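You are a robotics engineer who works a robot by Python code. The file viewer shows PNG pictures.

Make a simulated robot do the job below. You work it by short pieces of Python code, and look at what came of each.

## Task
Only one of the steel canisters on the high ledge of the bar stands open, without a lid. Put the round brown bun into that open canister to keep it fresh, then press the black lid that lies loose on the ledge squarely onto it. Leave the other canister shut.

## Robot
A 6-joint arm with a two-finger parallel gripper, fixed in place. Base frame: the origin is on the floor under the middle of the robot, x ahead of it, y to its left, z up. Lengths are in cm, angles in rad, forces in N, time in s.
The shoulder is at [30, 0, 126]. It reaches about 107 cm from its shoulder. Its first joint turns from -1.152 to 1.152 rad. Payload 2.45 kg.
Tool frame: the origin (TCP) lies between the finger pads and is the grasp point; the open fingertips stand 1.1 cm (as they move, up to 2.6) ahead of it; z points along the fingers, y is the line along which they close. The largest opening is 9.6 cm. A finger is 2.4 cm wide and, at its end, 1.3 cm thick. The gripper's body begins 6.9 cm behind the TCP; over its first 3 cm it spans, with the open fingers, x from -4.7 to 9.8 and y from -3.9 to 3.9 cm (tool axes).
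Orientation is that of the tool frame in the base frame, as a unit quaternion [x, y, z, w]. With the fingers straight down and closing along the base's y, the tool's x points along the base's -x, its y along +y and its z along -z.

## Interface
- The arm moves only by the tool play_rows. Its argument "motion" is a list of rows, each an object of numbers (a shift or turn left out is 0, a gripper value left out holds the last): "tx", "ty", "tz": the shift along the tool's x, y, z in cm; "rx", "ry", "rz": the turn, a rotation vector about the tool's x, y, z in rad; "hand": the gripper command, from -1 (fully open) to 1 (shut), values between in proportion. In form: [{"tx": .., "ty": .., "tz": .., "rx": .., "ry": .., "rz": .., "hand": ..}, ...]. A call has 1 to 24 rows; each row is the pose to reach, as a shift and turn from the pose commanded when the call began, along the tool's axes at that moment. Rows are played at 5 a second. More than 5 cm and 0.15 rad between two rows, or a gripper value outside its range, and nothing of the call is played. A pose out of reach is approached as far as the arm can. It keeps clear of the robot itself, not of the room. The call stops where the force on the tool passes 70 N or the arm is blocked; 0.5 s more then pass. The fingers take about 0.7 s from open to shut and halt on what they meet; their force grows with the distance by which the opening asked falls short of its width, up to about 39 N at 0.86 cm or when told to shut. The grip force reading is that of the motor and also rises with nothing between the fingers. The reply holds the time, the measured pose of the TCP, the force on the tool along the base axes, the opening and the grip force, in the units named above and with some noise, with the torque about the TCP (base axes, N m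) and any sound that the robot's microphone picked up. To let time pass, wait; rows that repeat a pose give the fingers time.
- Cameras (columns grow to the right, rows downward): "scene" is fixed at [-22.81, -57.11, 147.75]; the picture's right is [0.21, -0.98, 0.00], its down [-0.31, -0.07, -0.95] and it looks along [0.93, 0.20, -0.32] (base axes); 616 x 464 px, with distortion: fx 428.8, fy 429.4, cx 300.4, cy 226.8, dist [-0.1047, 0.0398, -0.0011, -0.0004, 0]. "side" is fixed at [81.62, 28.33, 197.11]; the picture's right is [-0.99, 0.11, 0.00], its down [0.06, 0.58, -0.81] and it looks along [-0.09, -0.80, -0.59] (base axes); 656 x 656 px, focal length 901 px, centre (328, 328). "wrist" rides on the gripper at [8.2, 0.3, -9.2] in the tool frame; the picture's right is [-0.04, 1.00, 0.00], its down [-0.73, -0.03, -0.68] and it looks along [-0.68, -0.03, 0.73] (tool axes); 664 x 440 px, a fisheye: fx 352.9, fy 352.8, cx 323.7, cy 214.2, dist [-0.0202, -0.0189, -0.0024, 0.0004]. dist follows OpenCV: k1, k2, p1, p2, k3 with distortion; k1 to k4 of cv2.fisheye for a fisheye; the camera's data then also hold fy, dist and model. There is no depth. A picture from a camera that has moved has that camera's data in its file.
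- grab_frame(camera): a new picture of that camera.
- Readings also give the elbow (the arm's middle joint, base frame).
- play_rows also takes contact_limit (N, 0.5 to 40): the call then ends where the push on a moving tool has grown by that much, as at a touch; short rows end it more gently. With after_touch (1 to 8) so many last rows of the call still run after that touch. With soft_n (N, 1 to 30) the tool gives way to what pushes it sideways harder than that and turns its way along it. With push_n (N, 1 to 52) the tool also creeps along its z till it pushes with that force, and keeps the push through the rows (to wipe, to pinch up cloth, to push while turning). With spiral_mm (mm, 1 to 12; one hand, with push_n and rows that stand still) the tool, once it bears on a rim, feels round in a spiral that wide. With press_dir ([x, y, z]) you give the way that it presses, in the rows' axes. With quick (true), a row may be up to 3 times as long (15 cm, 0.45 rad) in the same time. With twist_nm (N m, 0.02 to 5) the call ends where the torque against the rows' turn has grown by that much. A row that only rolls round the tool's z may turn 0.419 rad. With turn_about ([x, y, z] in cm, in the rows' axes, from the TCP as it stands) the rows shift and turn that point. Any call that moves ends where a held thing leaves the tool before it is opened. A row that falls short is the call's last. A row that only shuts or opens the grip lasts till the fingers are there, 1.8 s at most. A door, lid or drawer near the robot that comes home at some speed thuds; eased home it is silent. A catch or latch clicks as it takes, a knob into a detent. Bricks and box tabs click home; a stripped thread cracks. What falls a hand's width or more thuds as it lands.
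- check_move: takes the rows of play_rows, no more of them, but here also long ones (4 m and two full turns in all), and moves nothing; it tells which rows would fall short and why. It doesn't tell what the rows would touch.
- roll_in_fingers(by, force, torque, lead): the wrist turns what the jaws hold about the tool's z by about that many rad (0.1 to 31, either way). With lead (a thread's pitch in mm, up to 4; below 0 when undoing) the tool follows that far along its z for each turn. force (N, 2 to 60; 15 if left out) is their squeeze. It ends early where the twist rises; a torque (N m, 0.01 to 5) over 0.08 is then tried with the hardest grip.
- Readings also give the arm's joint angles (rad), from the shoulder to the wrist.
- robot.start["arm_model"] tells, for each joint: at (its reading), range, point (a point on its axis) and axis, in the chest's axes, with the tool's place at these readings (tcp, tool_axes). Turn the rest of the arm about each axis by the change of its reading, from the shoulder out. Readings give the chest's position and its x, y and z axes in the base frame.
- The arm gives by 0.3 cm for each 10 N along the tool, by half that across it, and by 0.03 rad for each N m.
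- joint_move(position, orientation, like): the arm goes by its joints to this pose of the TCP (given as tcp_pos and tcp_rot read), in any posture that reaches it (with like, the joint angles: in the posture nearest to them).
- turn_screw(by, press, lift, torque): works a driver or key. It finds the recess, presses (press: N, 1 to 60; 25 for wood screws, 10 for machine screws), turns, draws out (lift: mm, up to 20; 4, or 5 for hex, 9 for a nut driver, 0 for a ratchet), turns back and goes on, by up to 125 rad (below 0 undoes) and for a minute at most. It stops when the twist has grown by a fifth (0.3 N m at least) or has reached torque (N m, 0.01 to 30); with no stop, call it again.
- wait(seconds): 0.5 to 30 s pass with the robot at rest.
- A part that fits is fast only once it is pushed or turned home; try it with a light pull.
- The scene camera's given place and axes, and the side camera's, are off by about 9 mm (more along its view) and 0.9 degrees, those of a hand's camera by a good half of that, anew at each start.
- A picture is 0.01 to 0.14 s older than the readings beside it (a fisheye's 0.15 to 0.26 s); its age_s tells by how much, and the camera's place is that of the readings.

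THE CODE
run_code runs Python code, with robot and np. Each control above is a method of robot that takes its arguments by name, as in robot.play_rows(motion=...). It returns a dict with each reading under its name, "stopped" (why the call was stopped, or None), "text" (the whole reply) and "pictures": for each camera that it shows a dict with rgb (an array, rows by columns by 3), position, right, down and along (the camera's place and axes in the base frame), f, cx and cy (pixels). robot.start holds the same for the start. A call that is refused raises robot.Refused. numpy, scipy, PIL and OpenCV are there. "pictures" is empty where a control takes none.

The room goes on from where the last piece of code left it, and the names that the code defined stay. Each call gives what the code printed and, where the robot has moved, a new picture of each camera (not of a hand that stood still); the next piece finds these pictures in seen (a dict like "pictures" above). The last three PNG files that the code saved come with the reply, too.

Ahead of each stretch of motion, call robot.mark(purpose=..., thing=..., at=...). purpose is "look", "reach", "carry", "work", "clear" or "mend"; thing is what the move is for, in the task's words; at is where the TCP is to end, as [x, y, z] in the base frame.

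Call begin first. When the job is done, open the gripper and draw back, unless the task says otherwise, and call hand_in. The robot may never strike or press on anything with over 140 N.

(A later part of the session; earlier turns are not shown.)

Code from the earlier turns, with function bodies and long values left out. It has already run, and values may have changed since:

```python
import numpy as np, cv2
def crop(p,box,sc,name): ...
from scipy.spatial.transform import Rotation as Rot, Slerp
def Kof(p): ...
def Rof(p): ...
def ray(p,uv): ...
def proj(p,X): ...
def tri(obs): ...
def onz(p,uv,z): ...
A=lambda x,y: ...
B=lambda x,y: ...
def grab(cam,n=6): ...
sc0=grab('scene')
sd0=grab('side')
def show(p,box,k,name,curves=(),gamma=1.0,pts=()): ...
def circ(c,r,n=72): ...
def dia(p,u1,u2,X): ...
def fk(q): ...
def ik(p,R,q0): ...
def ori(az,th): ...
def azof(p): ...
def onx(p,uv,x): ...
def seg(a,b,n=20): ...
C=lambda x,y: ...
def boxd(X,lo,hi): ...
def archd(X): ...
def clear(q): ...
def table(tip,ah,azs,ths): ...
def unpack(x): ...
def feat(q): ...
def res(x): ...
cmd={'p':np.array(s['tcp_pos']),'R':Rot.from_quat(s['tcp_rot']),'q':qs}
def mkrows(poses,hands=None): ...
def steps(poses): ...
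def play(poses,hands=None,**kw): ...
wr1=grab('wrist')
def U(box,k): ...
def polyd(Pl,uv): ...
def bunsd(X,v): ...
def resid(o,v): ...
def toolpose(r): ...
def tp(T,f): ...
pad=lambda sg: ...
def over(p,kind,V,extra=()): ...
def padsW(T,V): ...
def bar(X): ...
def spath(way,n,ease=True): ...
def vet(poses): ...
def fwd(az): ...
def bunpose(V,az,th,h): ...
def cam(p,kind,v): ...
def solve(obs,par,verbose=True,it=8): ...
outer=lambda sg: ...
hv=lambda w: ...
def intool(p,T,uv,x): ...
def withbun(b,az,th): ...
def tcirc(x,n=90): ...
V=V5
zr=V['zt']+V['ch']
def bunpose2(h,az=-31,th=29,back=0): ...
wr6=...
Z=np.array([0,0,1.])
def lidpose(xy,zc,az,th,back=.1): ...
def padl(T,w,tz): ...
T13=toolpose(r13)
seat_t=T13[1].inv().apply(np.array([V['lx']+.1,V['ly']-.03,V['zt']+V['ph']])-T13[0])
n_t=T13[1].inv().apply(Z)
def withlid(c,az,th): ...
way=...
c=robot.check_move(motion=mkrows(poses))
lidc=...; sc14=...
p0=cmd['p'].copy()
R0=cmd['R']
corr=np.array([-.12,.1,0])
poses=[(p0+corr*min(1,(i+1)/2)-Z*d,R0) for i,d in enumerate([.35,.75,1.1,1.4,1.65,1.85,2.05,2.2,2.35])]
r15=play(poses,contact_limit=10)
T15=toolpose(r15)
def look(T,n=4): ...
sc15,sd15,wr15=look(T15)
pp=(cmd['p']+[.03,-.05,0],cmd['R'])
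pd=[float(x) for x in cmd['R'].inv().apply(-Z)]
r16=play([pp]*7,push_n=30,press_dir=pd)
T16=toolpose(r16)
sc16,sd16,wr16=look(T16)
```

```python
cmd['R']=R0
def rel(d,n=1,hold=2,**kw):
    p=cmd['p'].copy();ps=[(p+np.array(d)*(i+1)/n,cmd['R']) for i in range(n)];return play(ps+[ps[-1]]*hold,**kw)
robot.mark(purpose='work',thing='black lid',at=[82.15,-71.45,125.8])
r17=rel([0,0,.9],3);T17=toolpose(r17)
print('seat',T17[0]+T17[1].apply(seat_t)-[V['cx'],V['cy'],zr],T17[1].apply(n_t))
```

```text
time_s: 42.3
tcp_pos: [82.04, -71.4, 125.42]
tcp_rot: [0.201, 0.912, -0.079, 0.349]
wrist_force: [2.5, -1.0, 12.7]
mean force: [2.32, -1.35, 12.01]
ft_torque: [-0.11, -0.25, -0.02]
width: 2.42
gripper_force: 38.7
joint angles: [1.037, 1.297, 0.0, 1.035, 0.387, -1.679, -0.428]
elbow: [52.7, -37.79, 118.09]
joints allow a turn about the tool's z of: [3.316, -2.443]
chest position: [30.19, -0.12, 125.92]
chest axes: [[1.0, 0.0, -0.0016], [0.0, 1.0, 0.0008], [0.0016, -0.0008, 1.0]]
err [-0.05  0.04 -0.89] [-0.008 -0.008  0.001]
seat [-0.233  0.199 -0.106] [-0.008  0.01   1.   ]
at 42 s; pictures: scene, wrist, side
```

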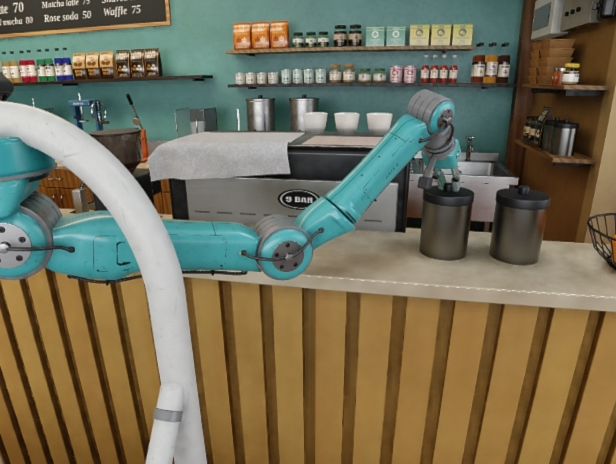

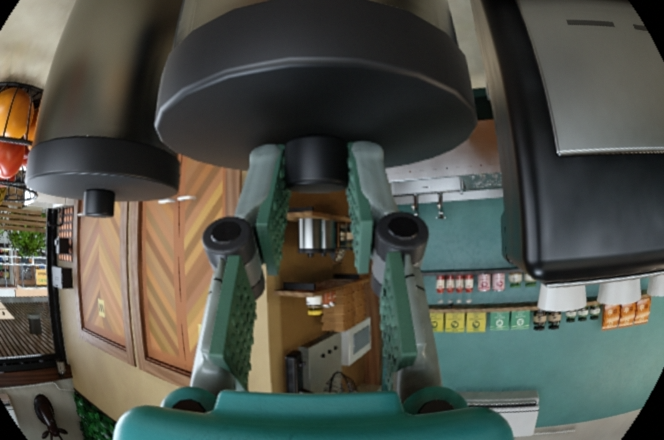

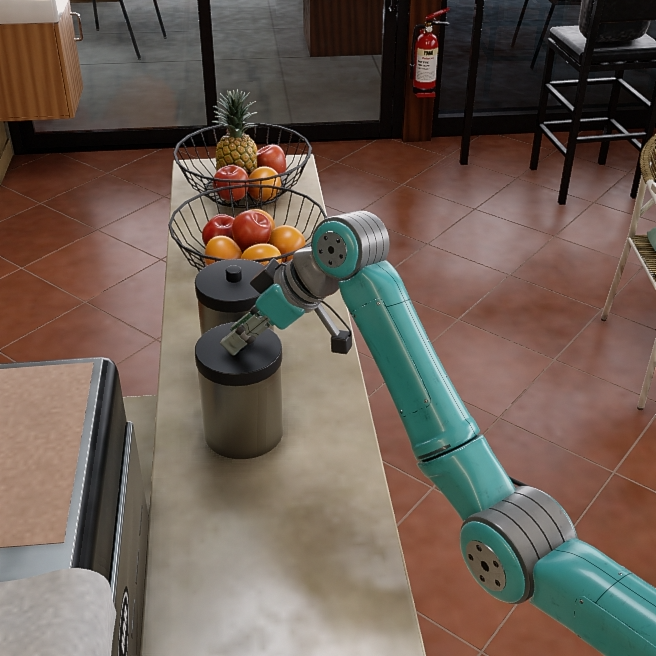

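```python
sd17=grab('side',4);sc17=grab('scene',4)
r18=rel([0,0,.9],4,4);T18=toolpose(r18)
print('seat',T18[0]+T18[1].apply(seat_t)-[V['cx'],V['cy'],zr],T18[1].apply(n_t))
sd18=grab('side',4);sc18=grab('scene',4)
def shift(a,b,box):
    A_=cv2.GaussianBlur(a['rgbf'].mean(2).astype(np.float32),(0,0),.8)[box[1]:box[3],box[0]:box[2]];B_=cv2.GaussianBlur(b['rgbf'].mean(2).astype(np.float32),(0,0),.8)[box[1]:box[3],box[0]:box[2]]
    return cv2.findTransformECC(A_,B_,np.eye(2,3,dtype=np.float32),cv2.MOTION_TRANSLATION,(3,100,1e-6),None,1)[1][:,2]
def rep(a,b,c,d): print('side foot',shift(a,b,(198,435,290,468)),'side lid',shift(a,b,(188,358,290,392)),'scene foot',shift(c,d,(414,245,474,266)),'scene lid',shift(c,d,(418,195,480,212)))
rep(sd17,sd18,sc17,sc18);rep(sd15,sd16,sc15,sc16)
show(sd18,(170,300,320,480),6,'b.png',gamma=.7);show(sc18,(405,165,565,275),8,'c.png',gamma=.7)
```

```text
time_s: 44.0
tcp_pos: [81.98, -71.39, 125.61]
tcp_rot: [0.203, 0.914, -0.076, 0.343]
wrist_force: [-0.4, 0.1, -0.4]
mean force: [-0.16, 0.23, -0.81]
ft_torque: [-0.03, -0.03, 0.02]
width: 2.42
gripper_force: 39.1
joint angles: [1.037, 1.312, 0.0, 1.012, 0.384, -1.688, -0.428]
elbow: [52.5, -37.66, 118.7]
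joints allow a turn about the tool's z of: [3.316, -2.443]
chest position: [30.29, -0.12, 125.81]
chest axes: [[1.0, 0.0, -0.0018], [0.0, 1.0, 0.0011], [0.0018, -0.0011, 1.0]]
err [-0.11  0.05 -1.6 ] [ 0.002  0.002 -0.001]
seat [-0.348  0.256  0.072] [0.003 0.001 1.   ]
side foot [ 0.009 -0.004] side lid [-0.239 -1.208] scene foot [ 0.074 -0.005] scene lid [ 0.167 -0.506]
side foot [0.061 0.044] side lid [-0.14   0.037] scene foot [-0.077  0.032] scene lid [0.084 0.078]
at 44 s; pictures: scene, wrist, side, b.png, c.png
```

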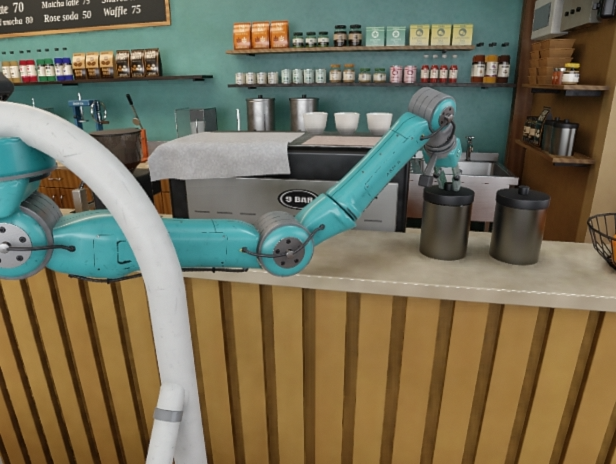

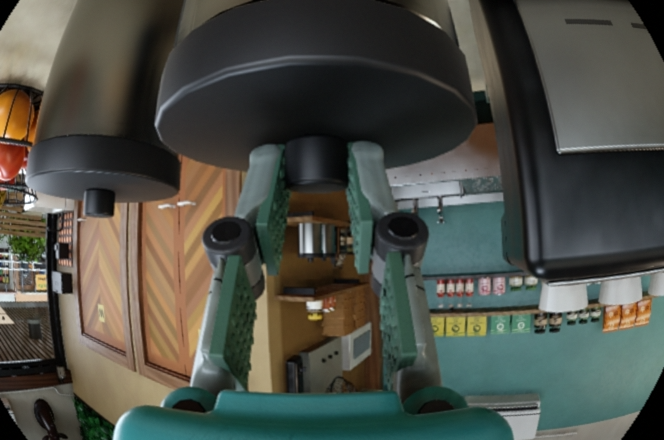

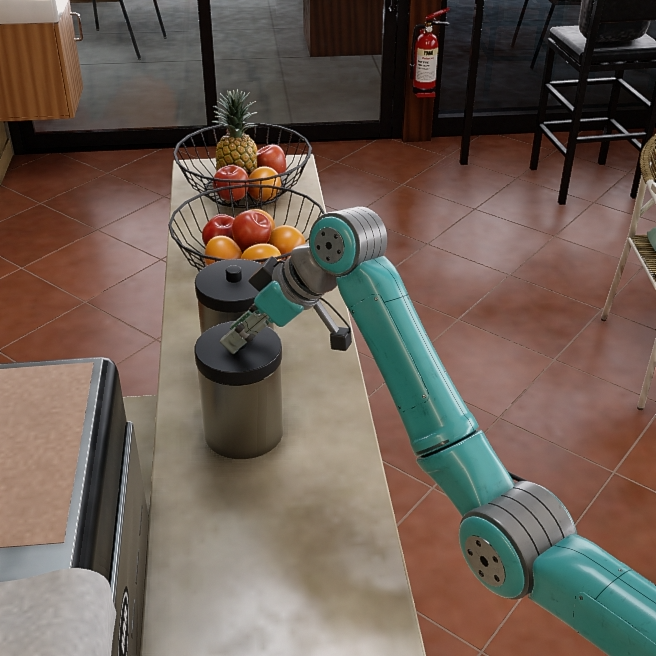

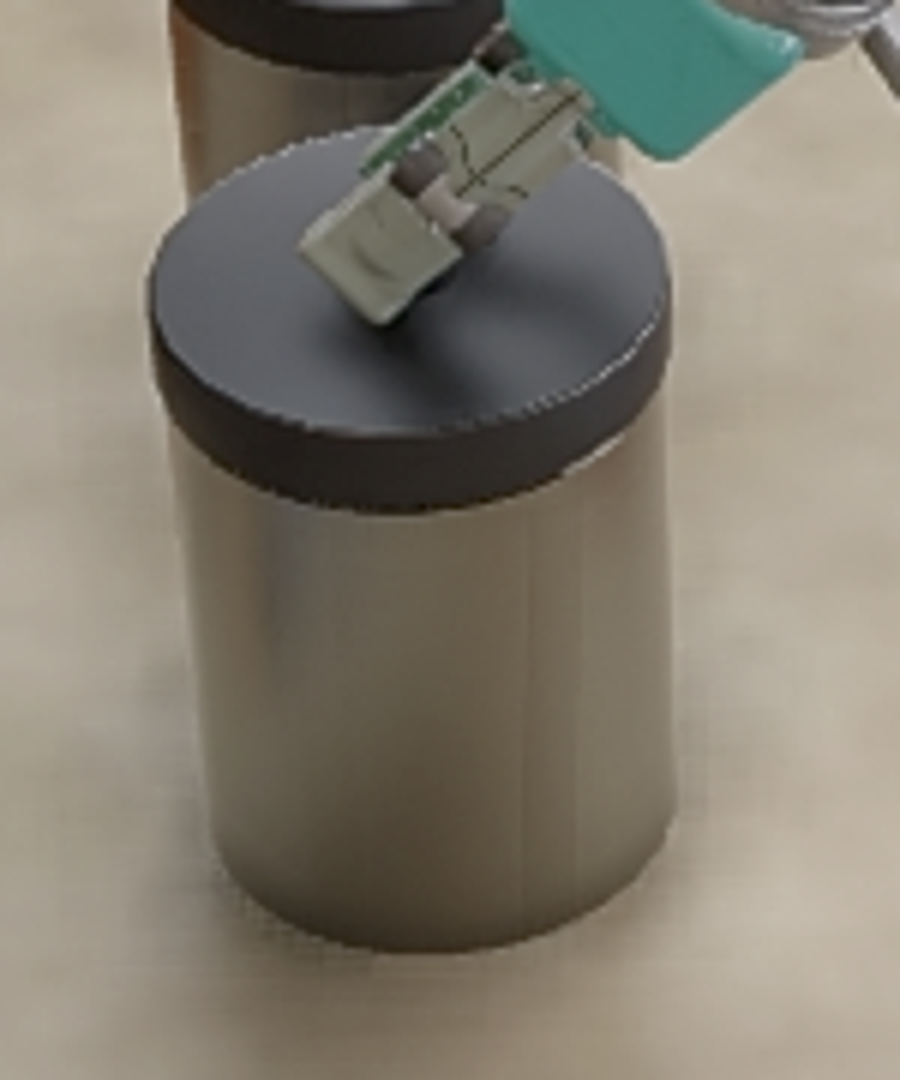

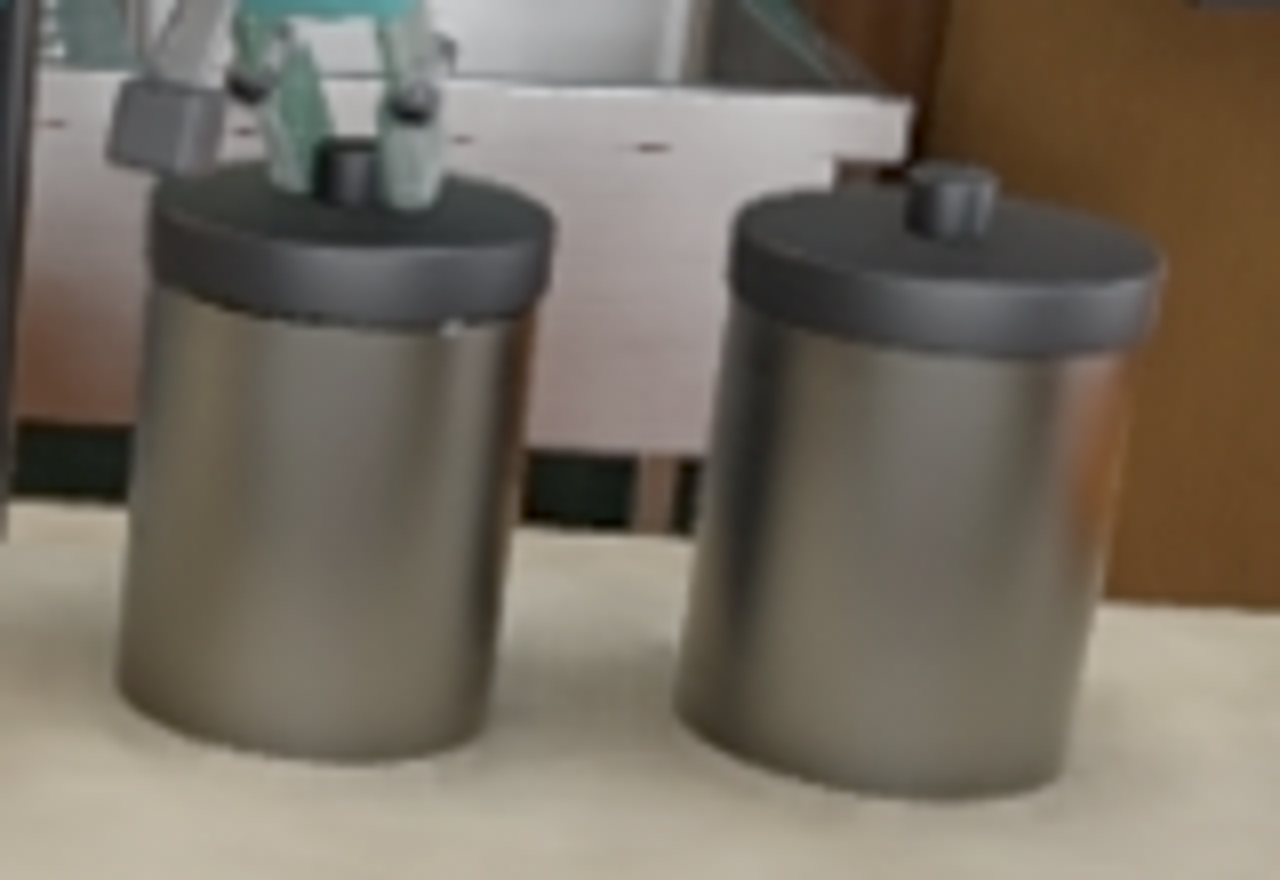

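```python
from scipy.ndimage import map_coordinates,gaussian_filter1d
def sides(p,kind,c,r,zs,span=.55):
    q=cam(p,kind,V);w=np.array([c[0],c[1],0])-q['position']*[1,1,0];D=np.linalg.norm(w);w/=D;t=np.array([-w[1],w[0],0]);out=[]
    for sg in(1,-1):
        n=sg*t*np.sqrt(1-(r/D)**2)-w*r/D;ss=np.linspace(-span,span,111);prof=[]
        for z in zs:
            uv=proj(q,np.array([c[0],c[1],z])+(r+ss)[:,None]*n)
            prof.append(np.array([map_coordinates(p['rgbf'][...,k],[uv[:,1],uv[:,0]],order=3,mode='nearest') for k in range(3)]))
        g_=np.linalg.norm(gaussian_filter1d(np.mean(prof,0),3,axis=1,order=1),axis=0);out.append(r+ss[g_.argmax()])
    return round((out[0]-out[1])/2,3),round((out[0]+out[1])/2,3),t[:2].round(2)
for nm,c,S_ in(('pressed',(V['cx'],V['cy']),((sd16,'sd'),(sc16,'sc'),(wr16,'wr'))),('now',(V['cx'],V['cy']),((sd18,'sd'),(sc18,'sc'))),('other',(V['dx'],V['dy']),((sd0,'sd'),(sc0,'sc')))):
    for p,k in S_:
        print(nm,k,'lid',sides(p,k,c,5.95,zr+np.linspace(.4,1.6,6)),'can top',sides(p,k,c,5.77,zr-np.linspace(1.2,3.2,6))[:2],'can low',sides(p,k,c,5.77,zr-np.linspace(9.5,12.5,6))[:2] if k!='wr' else '')
show(wr6,(490,45,664,240),6,'a.png',gamma=.5)
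show(wr1,(405,25,605,155),6,'b.png',gamma=.5)
show(sc14,(412,172,485,215),16,'c.png',gamma=.55)
```

```text
pressed sd lid (np.float64(-0.02), np.float64(6.01), array([1.  , 0.01])) can top (np.float64(0.04), np.float64(5.77)) can low (np.float64(-0.035), np.float64(5.755))
pressed sc lid (np.float64(0.16), np.float64(5.99), array([0.13, 0.99])) can top (np.float64(0.155), np.float64(5.795)) can low (np.float64(0.125), np.float64(5.755))
pressed wr lid (np.float64(0.01), np.float64(6.07), array([0.45, 0.89])) can top (np.float64(0.085), np.float64(5.825)) can low 
now sd lid (np.float64(-0.065), np.float64(6.005), array([1.  , 0.01])) can top (np.float64(-0.045), np.float64(5.775)) can low (np.float64(-0.095), np.float64(5.735))
now sc lid (np.float64(0.16), np.float64(5.99), array([0.13, 0.99])) can top (np.float64(0.185), np.float64(5.795)) can low (np.float64(0.175), np.float64(5.775))
other sd lid (np.float64(-0.075), np.float64(6.045), array([1.  , 0.01])) can top (np.float64(-0.045), np.float64(5.785)) can low (np.float64(-0.07), np.float64(5.76))
other sc lid (np.float64(-0.095), np.float64(6.045), array([0.28, 0.96])) can top (np.float64(0.235), np.float64(5.525)) can low (np.float64(-0.02), np.float64(5.77))
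at 44 s; pictures: a.png, b.png, c.png
```

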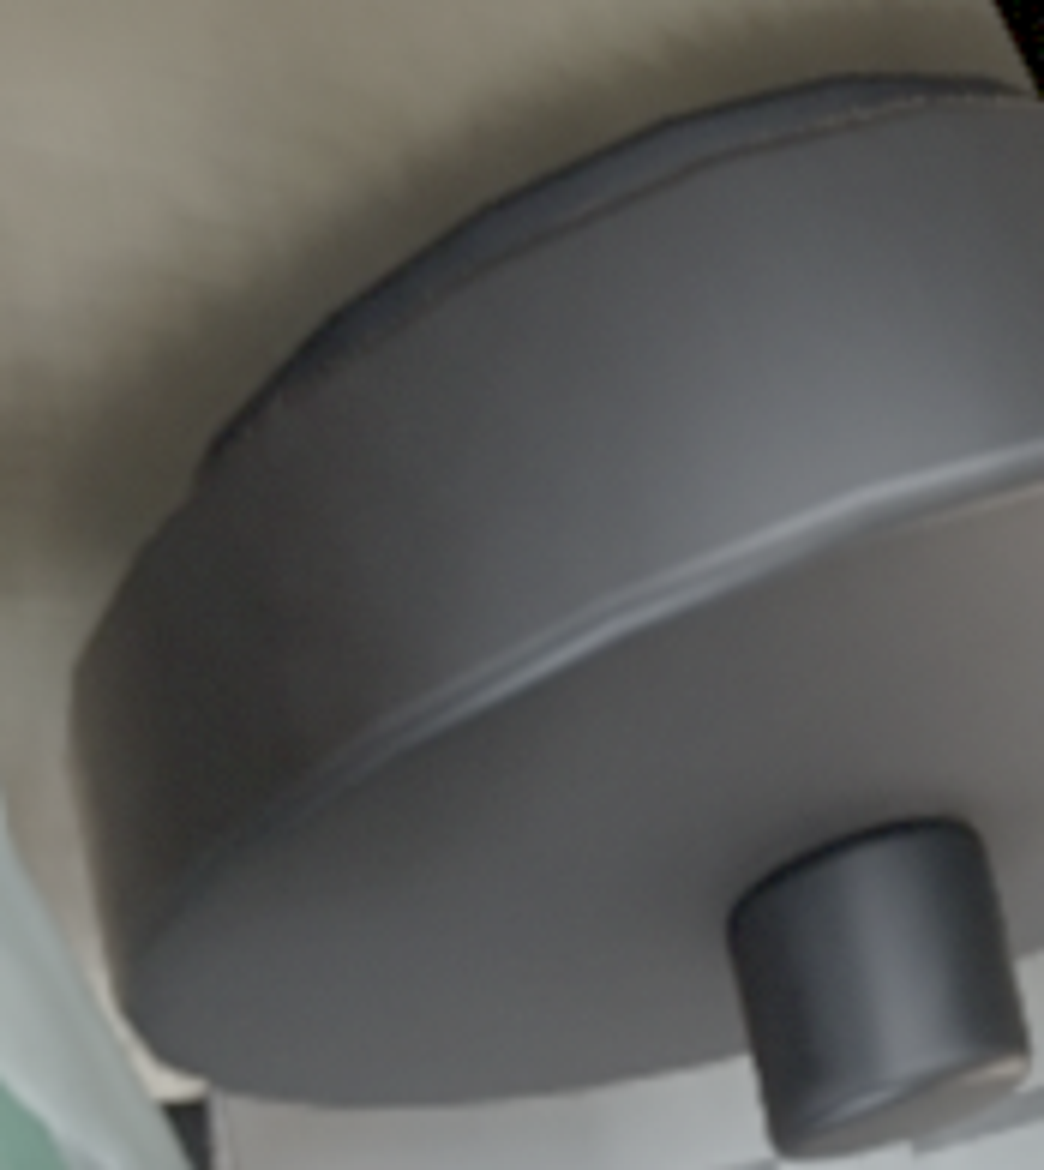

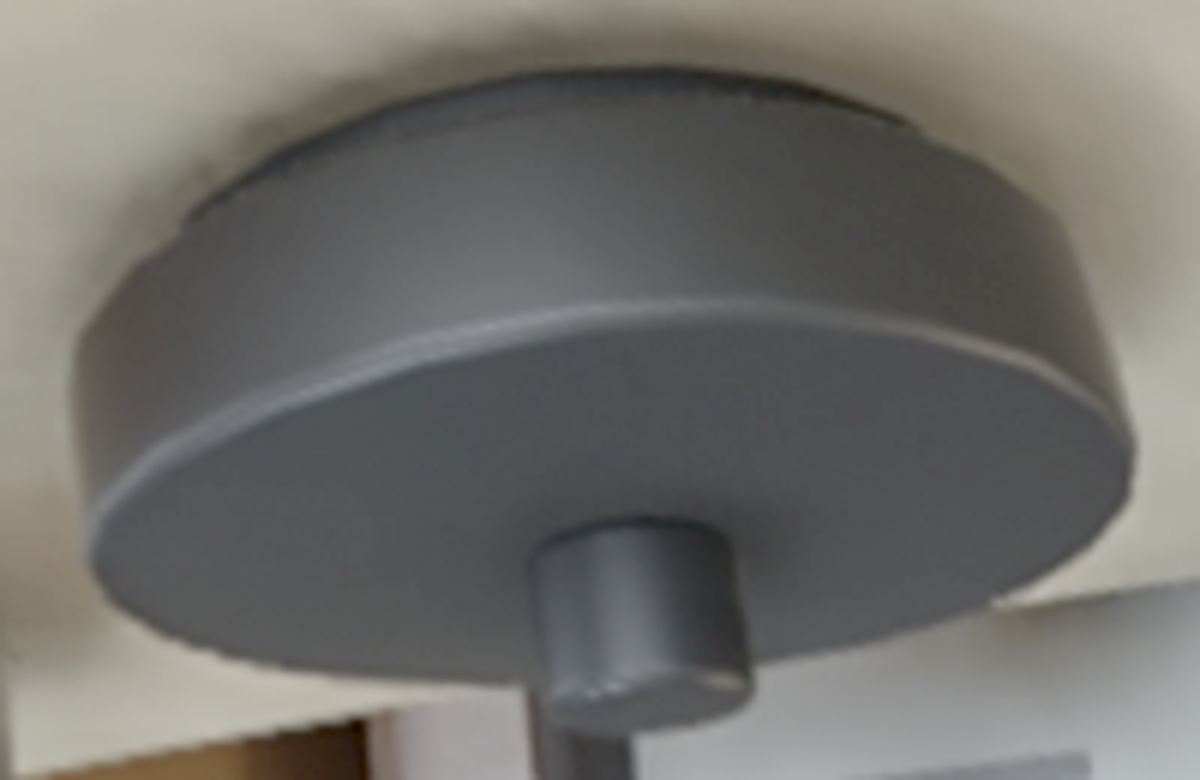

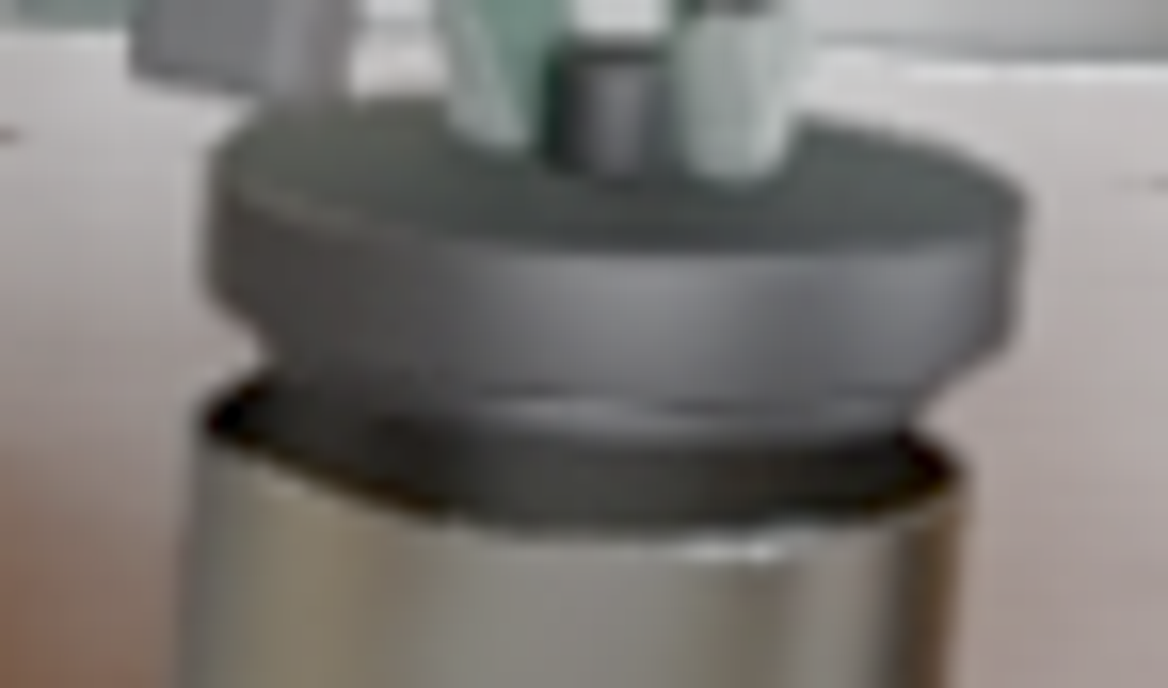

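```python
cmd['p']=T18[0].copy();p0=cmd['p'].copy()
robot.mark(purpose='work',thing='black lid',at=[82.05,-71.4,125.4])
poses=[(p0+[.04,0,d],R0) for d in(.5,1.0,1.15,.8,.35,-.05,-.35,-.55)]
r19=play(poses)
d_=np.array([.07,-.08,-1.]);d_/=np.linalg.norm(d_)
r20=play([(cmd['p'],R0)]*9,push_n=48,press_dir=[float(x) for x in R0.inv().apply(d_)]);T20=toolpose(r20)
print('seat',T20[0]+T20[1].apply(seat_t)-[V['cx'],V['cy'],zr],T20[1].apply(n_t))
sd20=grab('side',4);sc20=grab('scene',4);wr20=grab('wrist',2)
rep(sd16,sd20,sc16,sc20)
for p,k in((sd20,'sd'),(sc20,'sc'),(wr20,'wr')): print(k,sides(p,k,(V['cx'],V['cy']),5.95,zr+np.linspace(.4,1.6,6))[:2],sides(p,k,(V['cx'],V['cy']),5.77,zr-np.linspace(1.2,3.2,6))[:2])
show(sd20,(170,300,320,480),6,'b.png',gamma=.7);show(sc20,(405,165,565,275),8,'c.png',gamma=.7)
```

```text
time_s: 45.7
tcp_pos: [82.06, -71.46, 125.44]
tcp_rot: [0.201, 0.914, -0.078, 0.345]
wrist_force: [2.1, -1.9, 4.4]
ft_torque: [-0.13, -0.01, 0.01]
width: 2.42
gripper_force: 38.9
joint angles: [1.037, 1.304, 0.0, 1.023, 0.384, -1.684, -0.429]
elbow: [52.34, -37.89, 118.27]
joints allow a turn about the tool's z of: [3.316, -2.443]
chest position: [30.28, -0.11, 125.81]
chest axes: [[1.0, 0.0, -0.0017], [0.0, 1.0, 0.001], [0.0017, -0.001, 1.0]]
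err [ 0.04 -0.07  0.38] [-0.004 -0.     0.002]
time_s: 47.7
tcp_pos: [81.96, -71.37, 125.41]
tcp_rot: [0.2, 0.907, -0.083, 0.361]
wrist_force: [1.1, -1.8, 48.7]
mean force: [0.49, -2.41, 37.49]
ft_torque: [0.02, -0.53, -0.04]
width: 2.42
gripper_force: 38.7
joint angles: [1.04, 1.281, 0.0, 1.054, 0.4, -1.662, -0.429]
elbow: [52.01, -37.94, 117.26]
joints allow a turn about the tool's z of: [3.316, -2.443]
chest position: [30.09, 0.05, 126.09]
chest axes: [[1.0, 0.0, -0.0008], [0.0, 1.0, -0.0002], [0.0008, 0.0002, 1.0]]
err [-0.06  0.02  0.35] [-0.022 -0.032 -0.   ]
seat [-0.194  0.159 -0.087] [-0.032  0.024  0.999]
side foot [0.529 0.215] side lid [0.642 0.075] scene foot [-0.222  0.059] scene lid [-0.134  0.033]
sd (np.float64(-0.08), np.float64(6.0)) (np.float64(-0.07), np.float64(5.79))
sc (np.float64(0.175), np.float64(5.995)) (np.float64(0.195), np.float64(5.795))
wr (np.float64(0.09), np.float64(6.15)) (np.float64(0.15), np.float64(5.89))
at 48 s; pictures: scene, wrist, side, b.png, c.png
```

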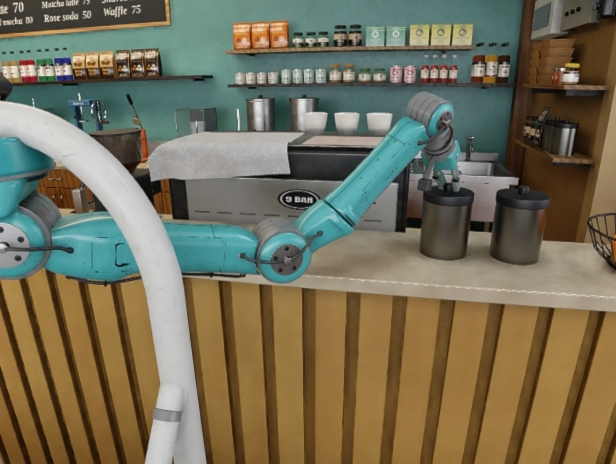

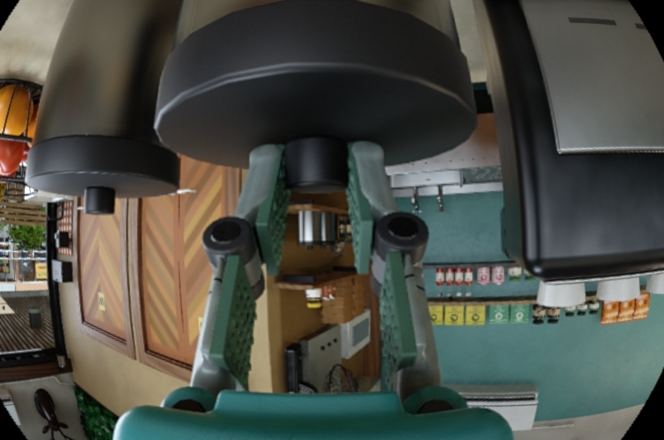

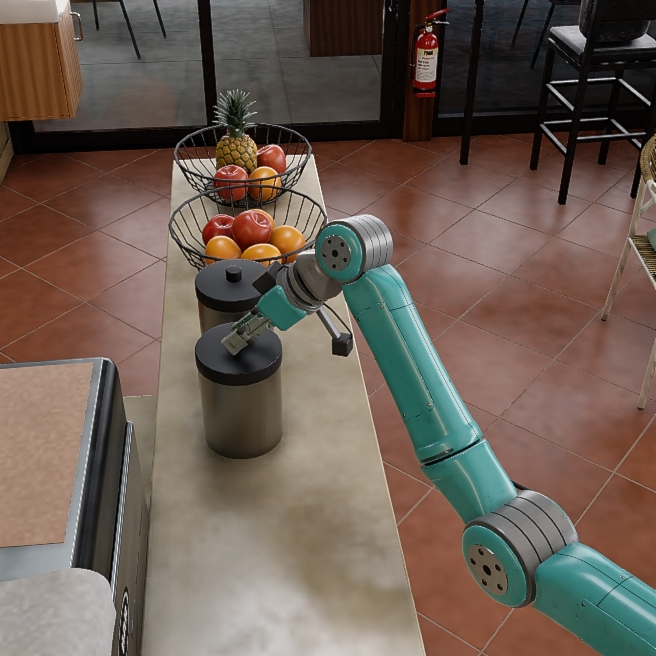

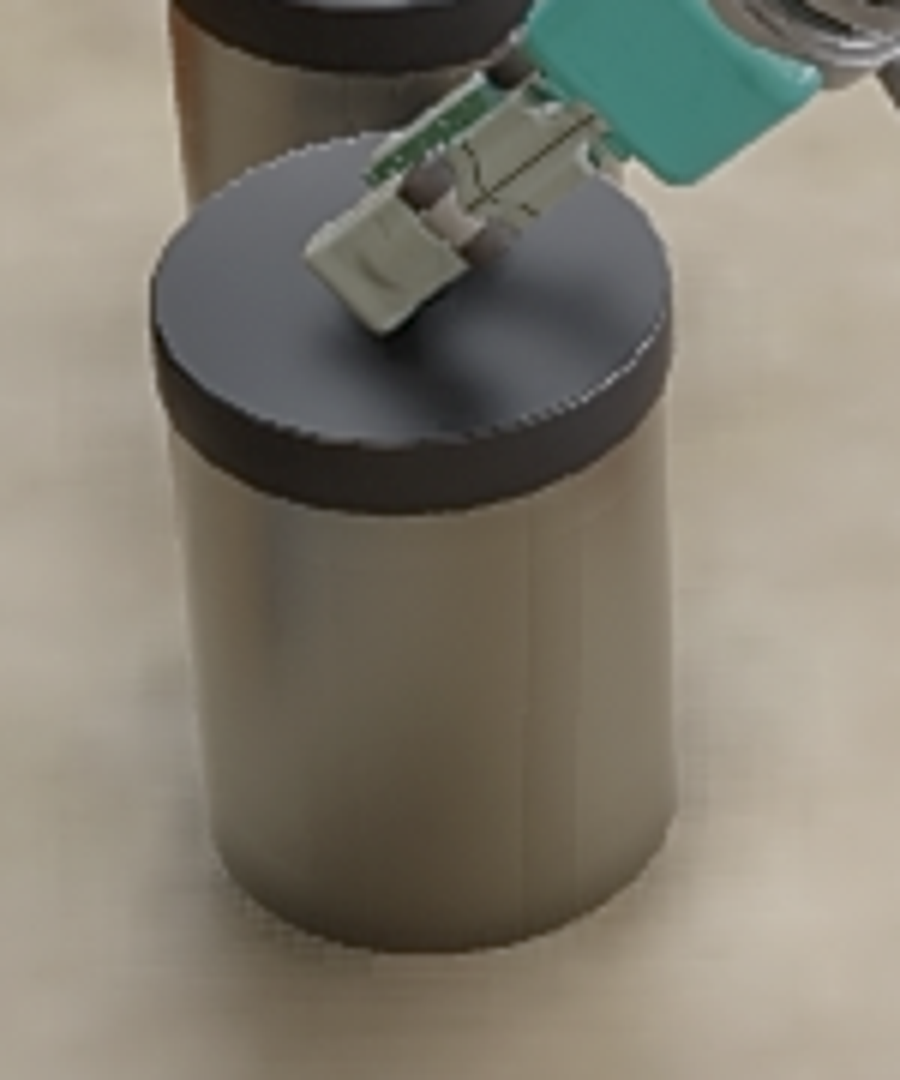

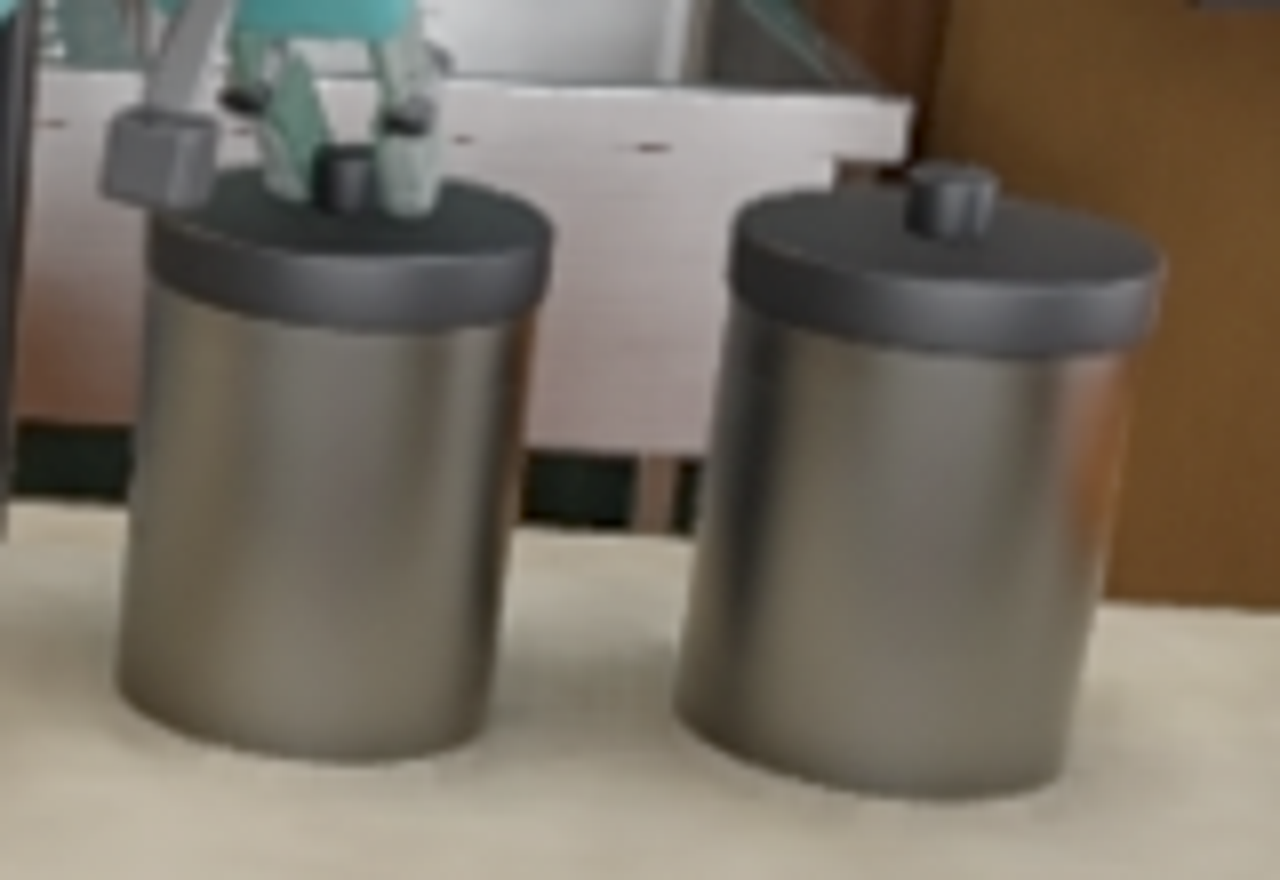

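```python
cmd['R']=R0
r21=rel(-d_*2.2,5,2)
fz=r21.get('mean force',r21['wrist_force'])[2];print('fz',fz)
sd21=grab('side',4);sc21=grab('scene',4)
r22=rel(-d_*(max(0,fz)*.056+.2),3,4);T22=toolpose(r22)
sd22=grab('side',4);sc22=grab('scene',4)
rep(sd20,sd21,sc20,sc21);rep(sd20,sd22,sc20,sc22)
show(sd22,(170,300,320,480),6,'b.png',gamma=.7);show(sc22,(405,165,565,275),8,'c.png',gamma=.7)
```

```text
time_s: 49.2
tcp_pos: [82.04, -71.38, 125.42]
tcp_rot: [0.203, 0.912, -0.08, 0.347]
wrist_force: [-1.9, -4.2, 10.3]
mean force: [-2.22, -3.46, 11.07]
ft_torque: [-0.11, -0.18, -0.06]
width: 2.42
gripper_force: 38.8
joint angles: [1.035, 1.297, 0.0, 1.033, 0.384, -1.681, -0.426]
elbow: [52.45, -37.88, 118.02]
joints allow a turn about the tool's z of: [3.316, -2.443]
chest position: [30.24, -0.1, 125.87]
chest axes: [[1.0, 0.0, -0.0015], [0.0, 1.0, 0.001], [0.0015, -0.001, 1.0]]
err [ 0.233 -0.185 -2.178] [-0.008 -0.005 -0.004]
fz 11.07
time_s: 50.7
tcp_pos: [82.03, -71.29, 125.56]
tcp_rot: [0.203, 0.914, -0.077, 0.343]
wrist_force: [0.6, -1.5, -1.8]
mean force: [0.42, -0.74, -1.19]
ft_torque: [-0.01, -0.03, 0.02]
width: 2.42
gripper_force: 38.6
joint angles: [1.035, 1.307, 0.0, 1.021, 0.384, -1.689, -0.426]
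elbow: [52.3, -37.9, 118.48]
joints allow a turn about the tool's z of: [3.316, -2.443]
chest position: [30.29, -0.13, 125.86]
chest axes: [[1.0, 0.0, -0.0019], [0.0, 1.0, 0.0012], [0.0019, -0.0012, 1.0]]
err [ 0.28  -0.16  -2.853] [-0.     0.003 -0.001]
side foot [-0.042  0.004] side lid [-0.05   0.047] scene foot [-0.035  0.002] scene lid [-0.046 -0.048]
side foot [0.003 0.109] side lid [-0.119 -0.555] scene foot [-0.193 -0.019] scene lid [-0.189 -0.5  ]
at 51 s; pictures: scene, wrist, side, b.png, c.png
```

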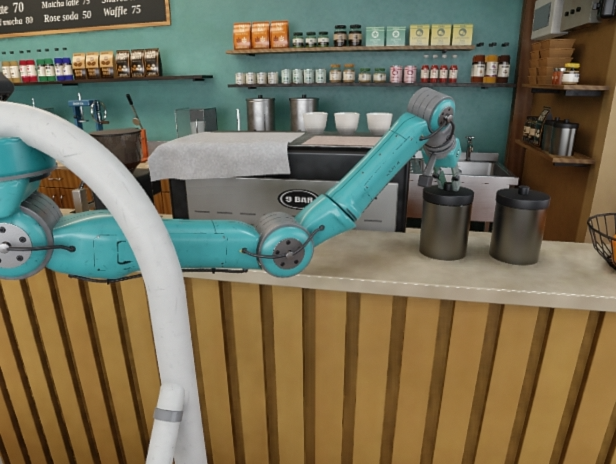

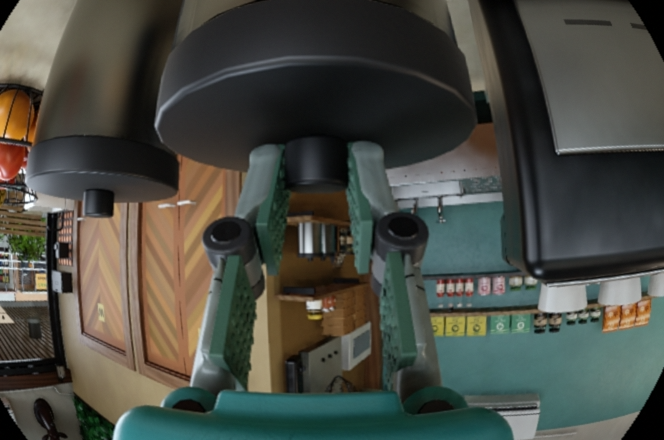

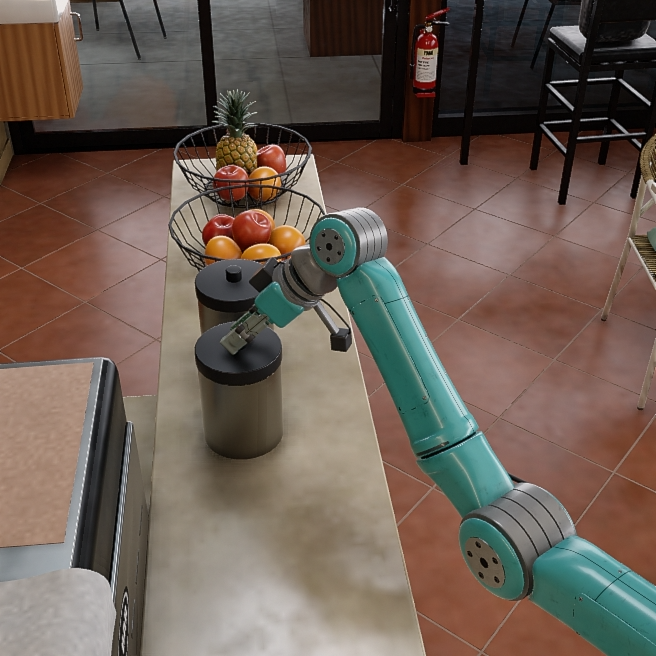

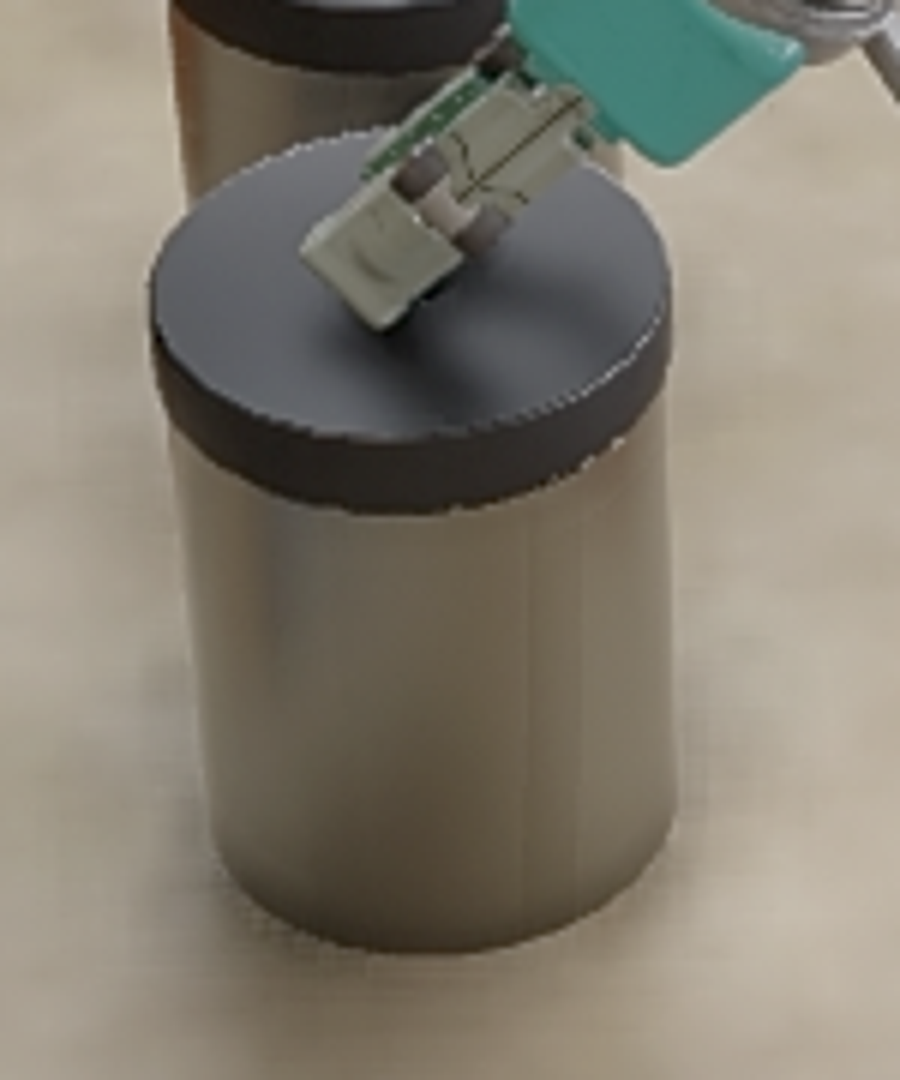

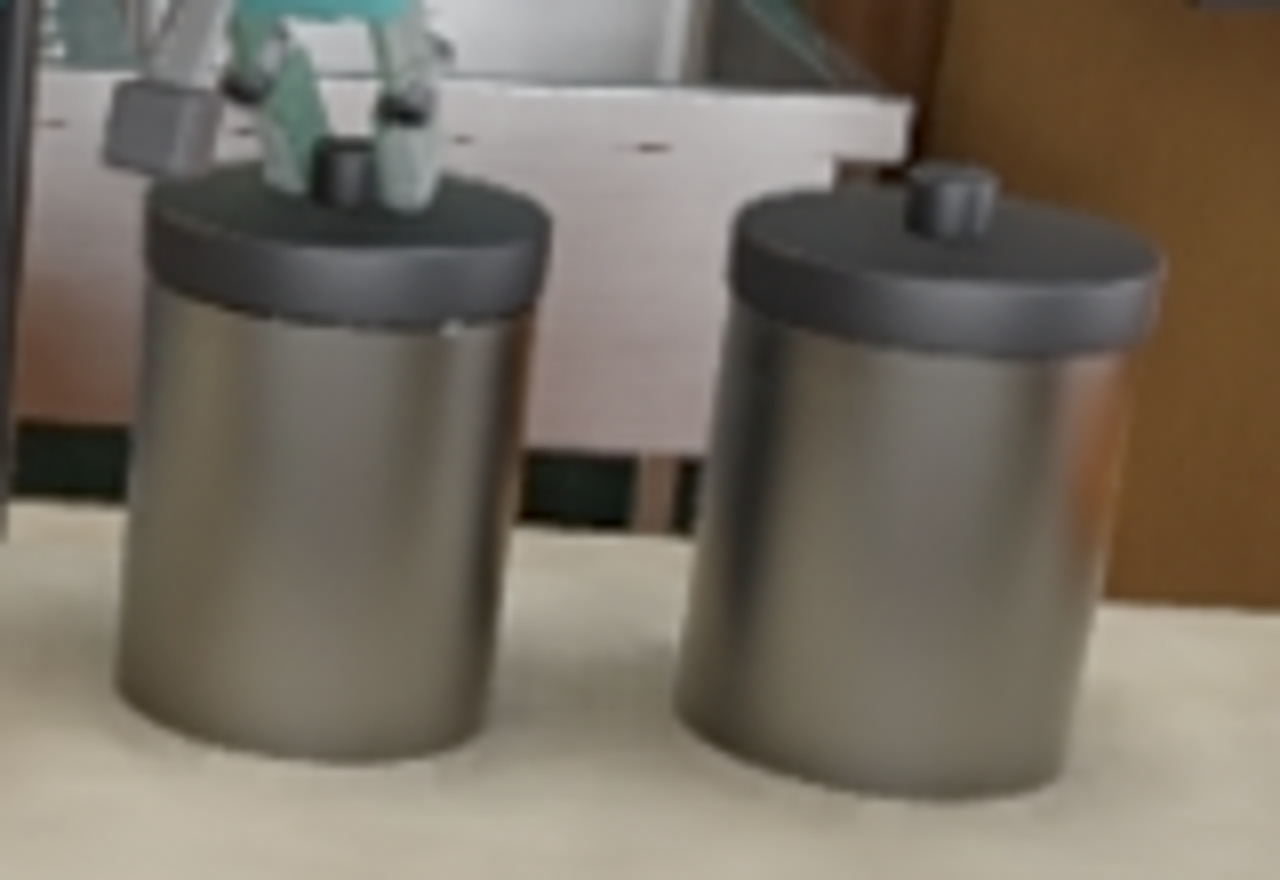

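```python
cmd['p']=T22[0].copy()
r23=rel([0,0,.35],3,6);T23=toolpose(r23)
sd23=grab('side',4);sc23=grab('scene',4)
rep(sd20,sd23,sc20,sc23)
show(sd23,(170,300,320,480),6,'b.png',gamma=.7);show(sc23,(405,165,565,275),8,'c.png',gamma=.7)
```

```text
time_s: 52.6
tcp_pos: [82.0, -71.27, 125.96]
tcp_rot: [0.204, 0.914, -0.078, 0.343]
wrist_force: [0.3, -1.0, 0.3]
mean force: [0.38, -0.77, -0.46]
ft_torque: [-0.01, 0.01, 0.01]
width: 2.42
gripper_force: 39.0
joint angles: [1.035, 1.314, 0.0, 1.018, 0.384, -1.693, -0.426]
elbow: [52.51, -37.81, 118.69]
joints allow a turn about the tool's z of: [3.316, -2.443]
chest position: [30.28, -0.13, 125.86]
chest axes: [[1.0, 0.0, -0.0018], [0.0, 1.0, 0.0012], [0.0018, -0.0012, 1.0]]
err [-0.03  0.02  0.05] [-0.001  0.003 -0.004]
side foot [0.182 0.182] side lid [ 0.221 -1.923] scene foot [-0.257  0.007] scene lid [-0.313 -0.379]
at 53 s; pictures: scene, wrist, side, b.png, c.png
```

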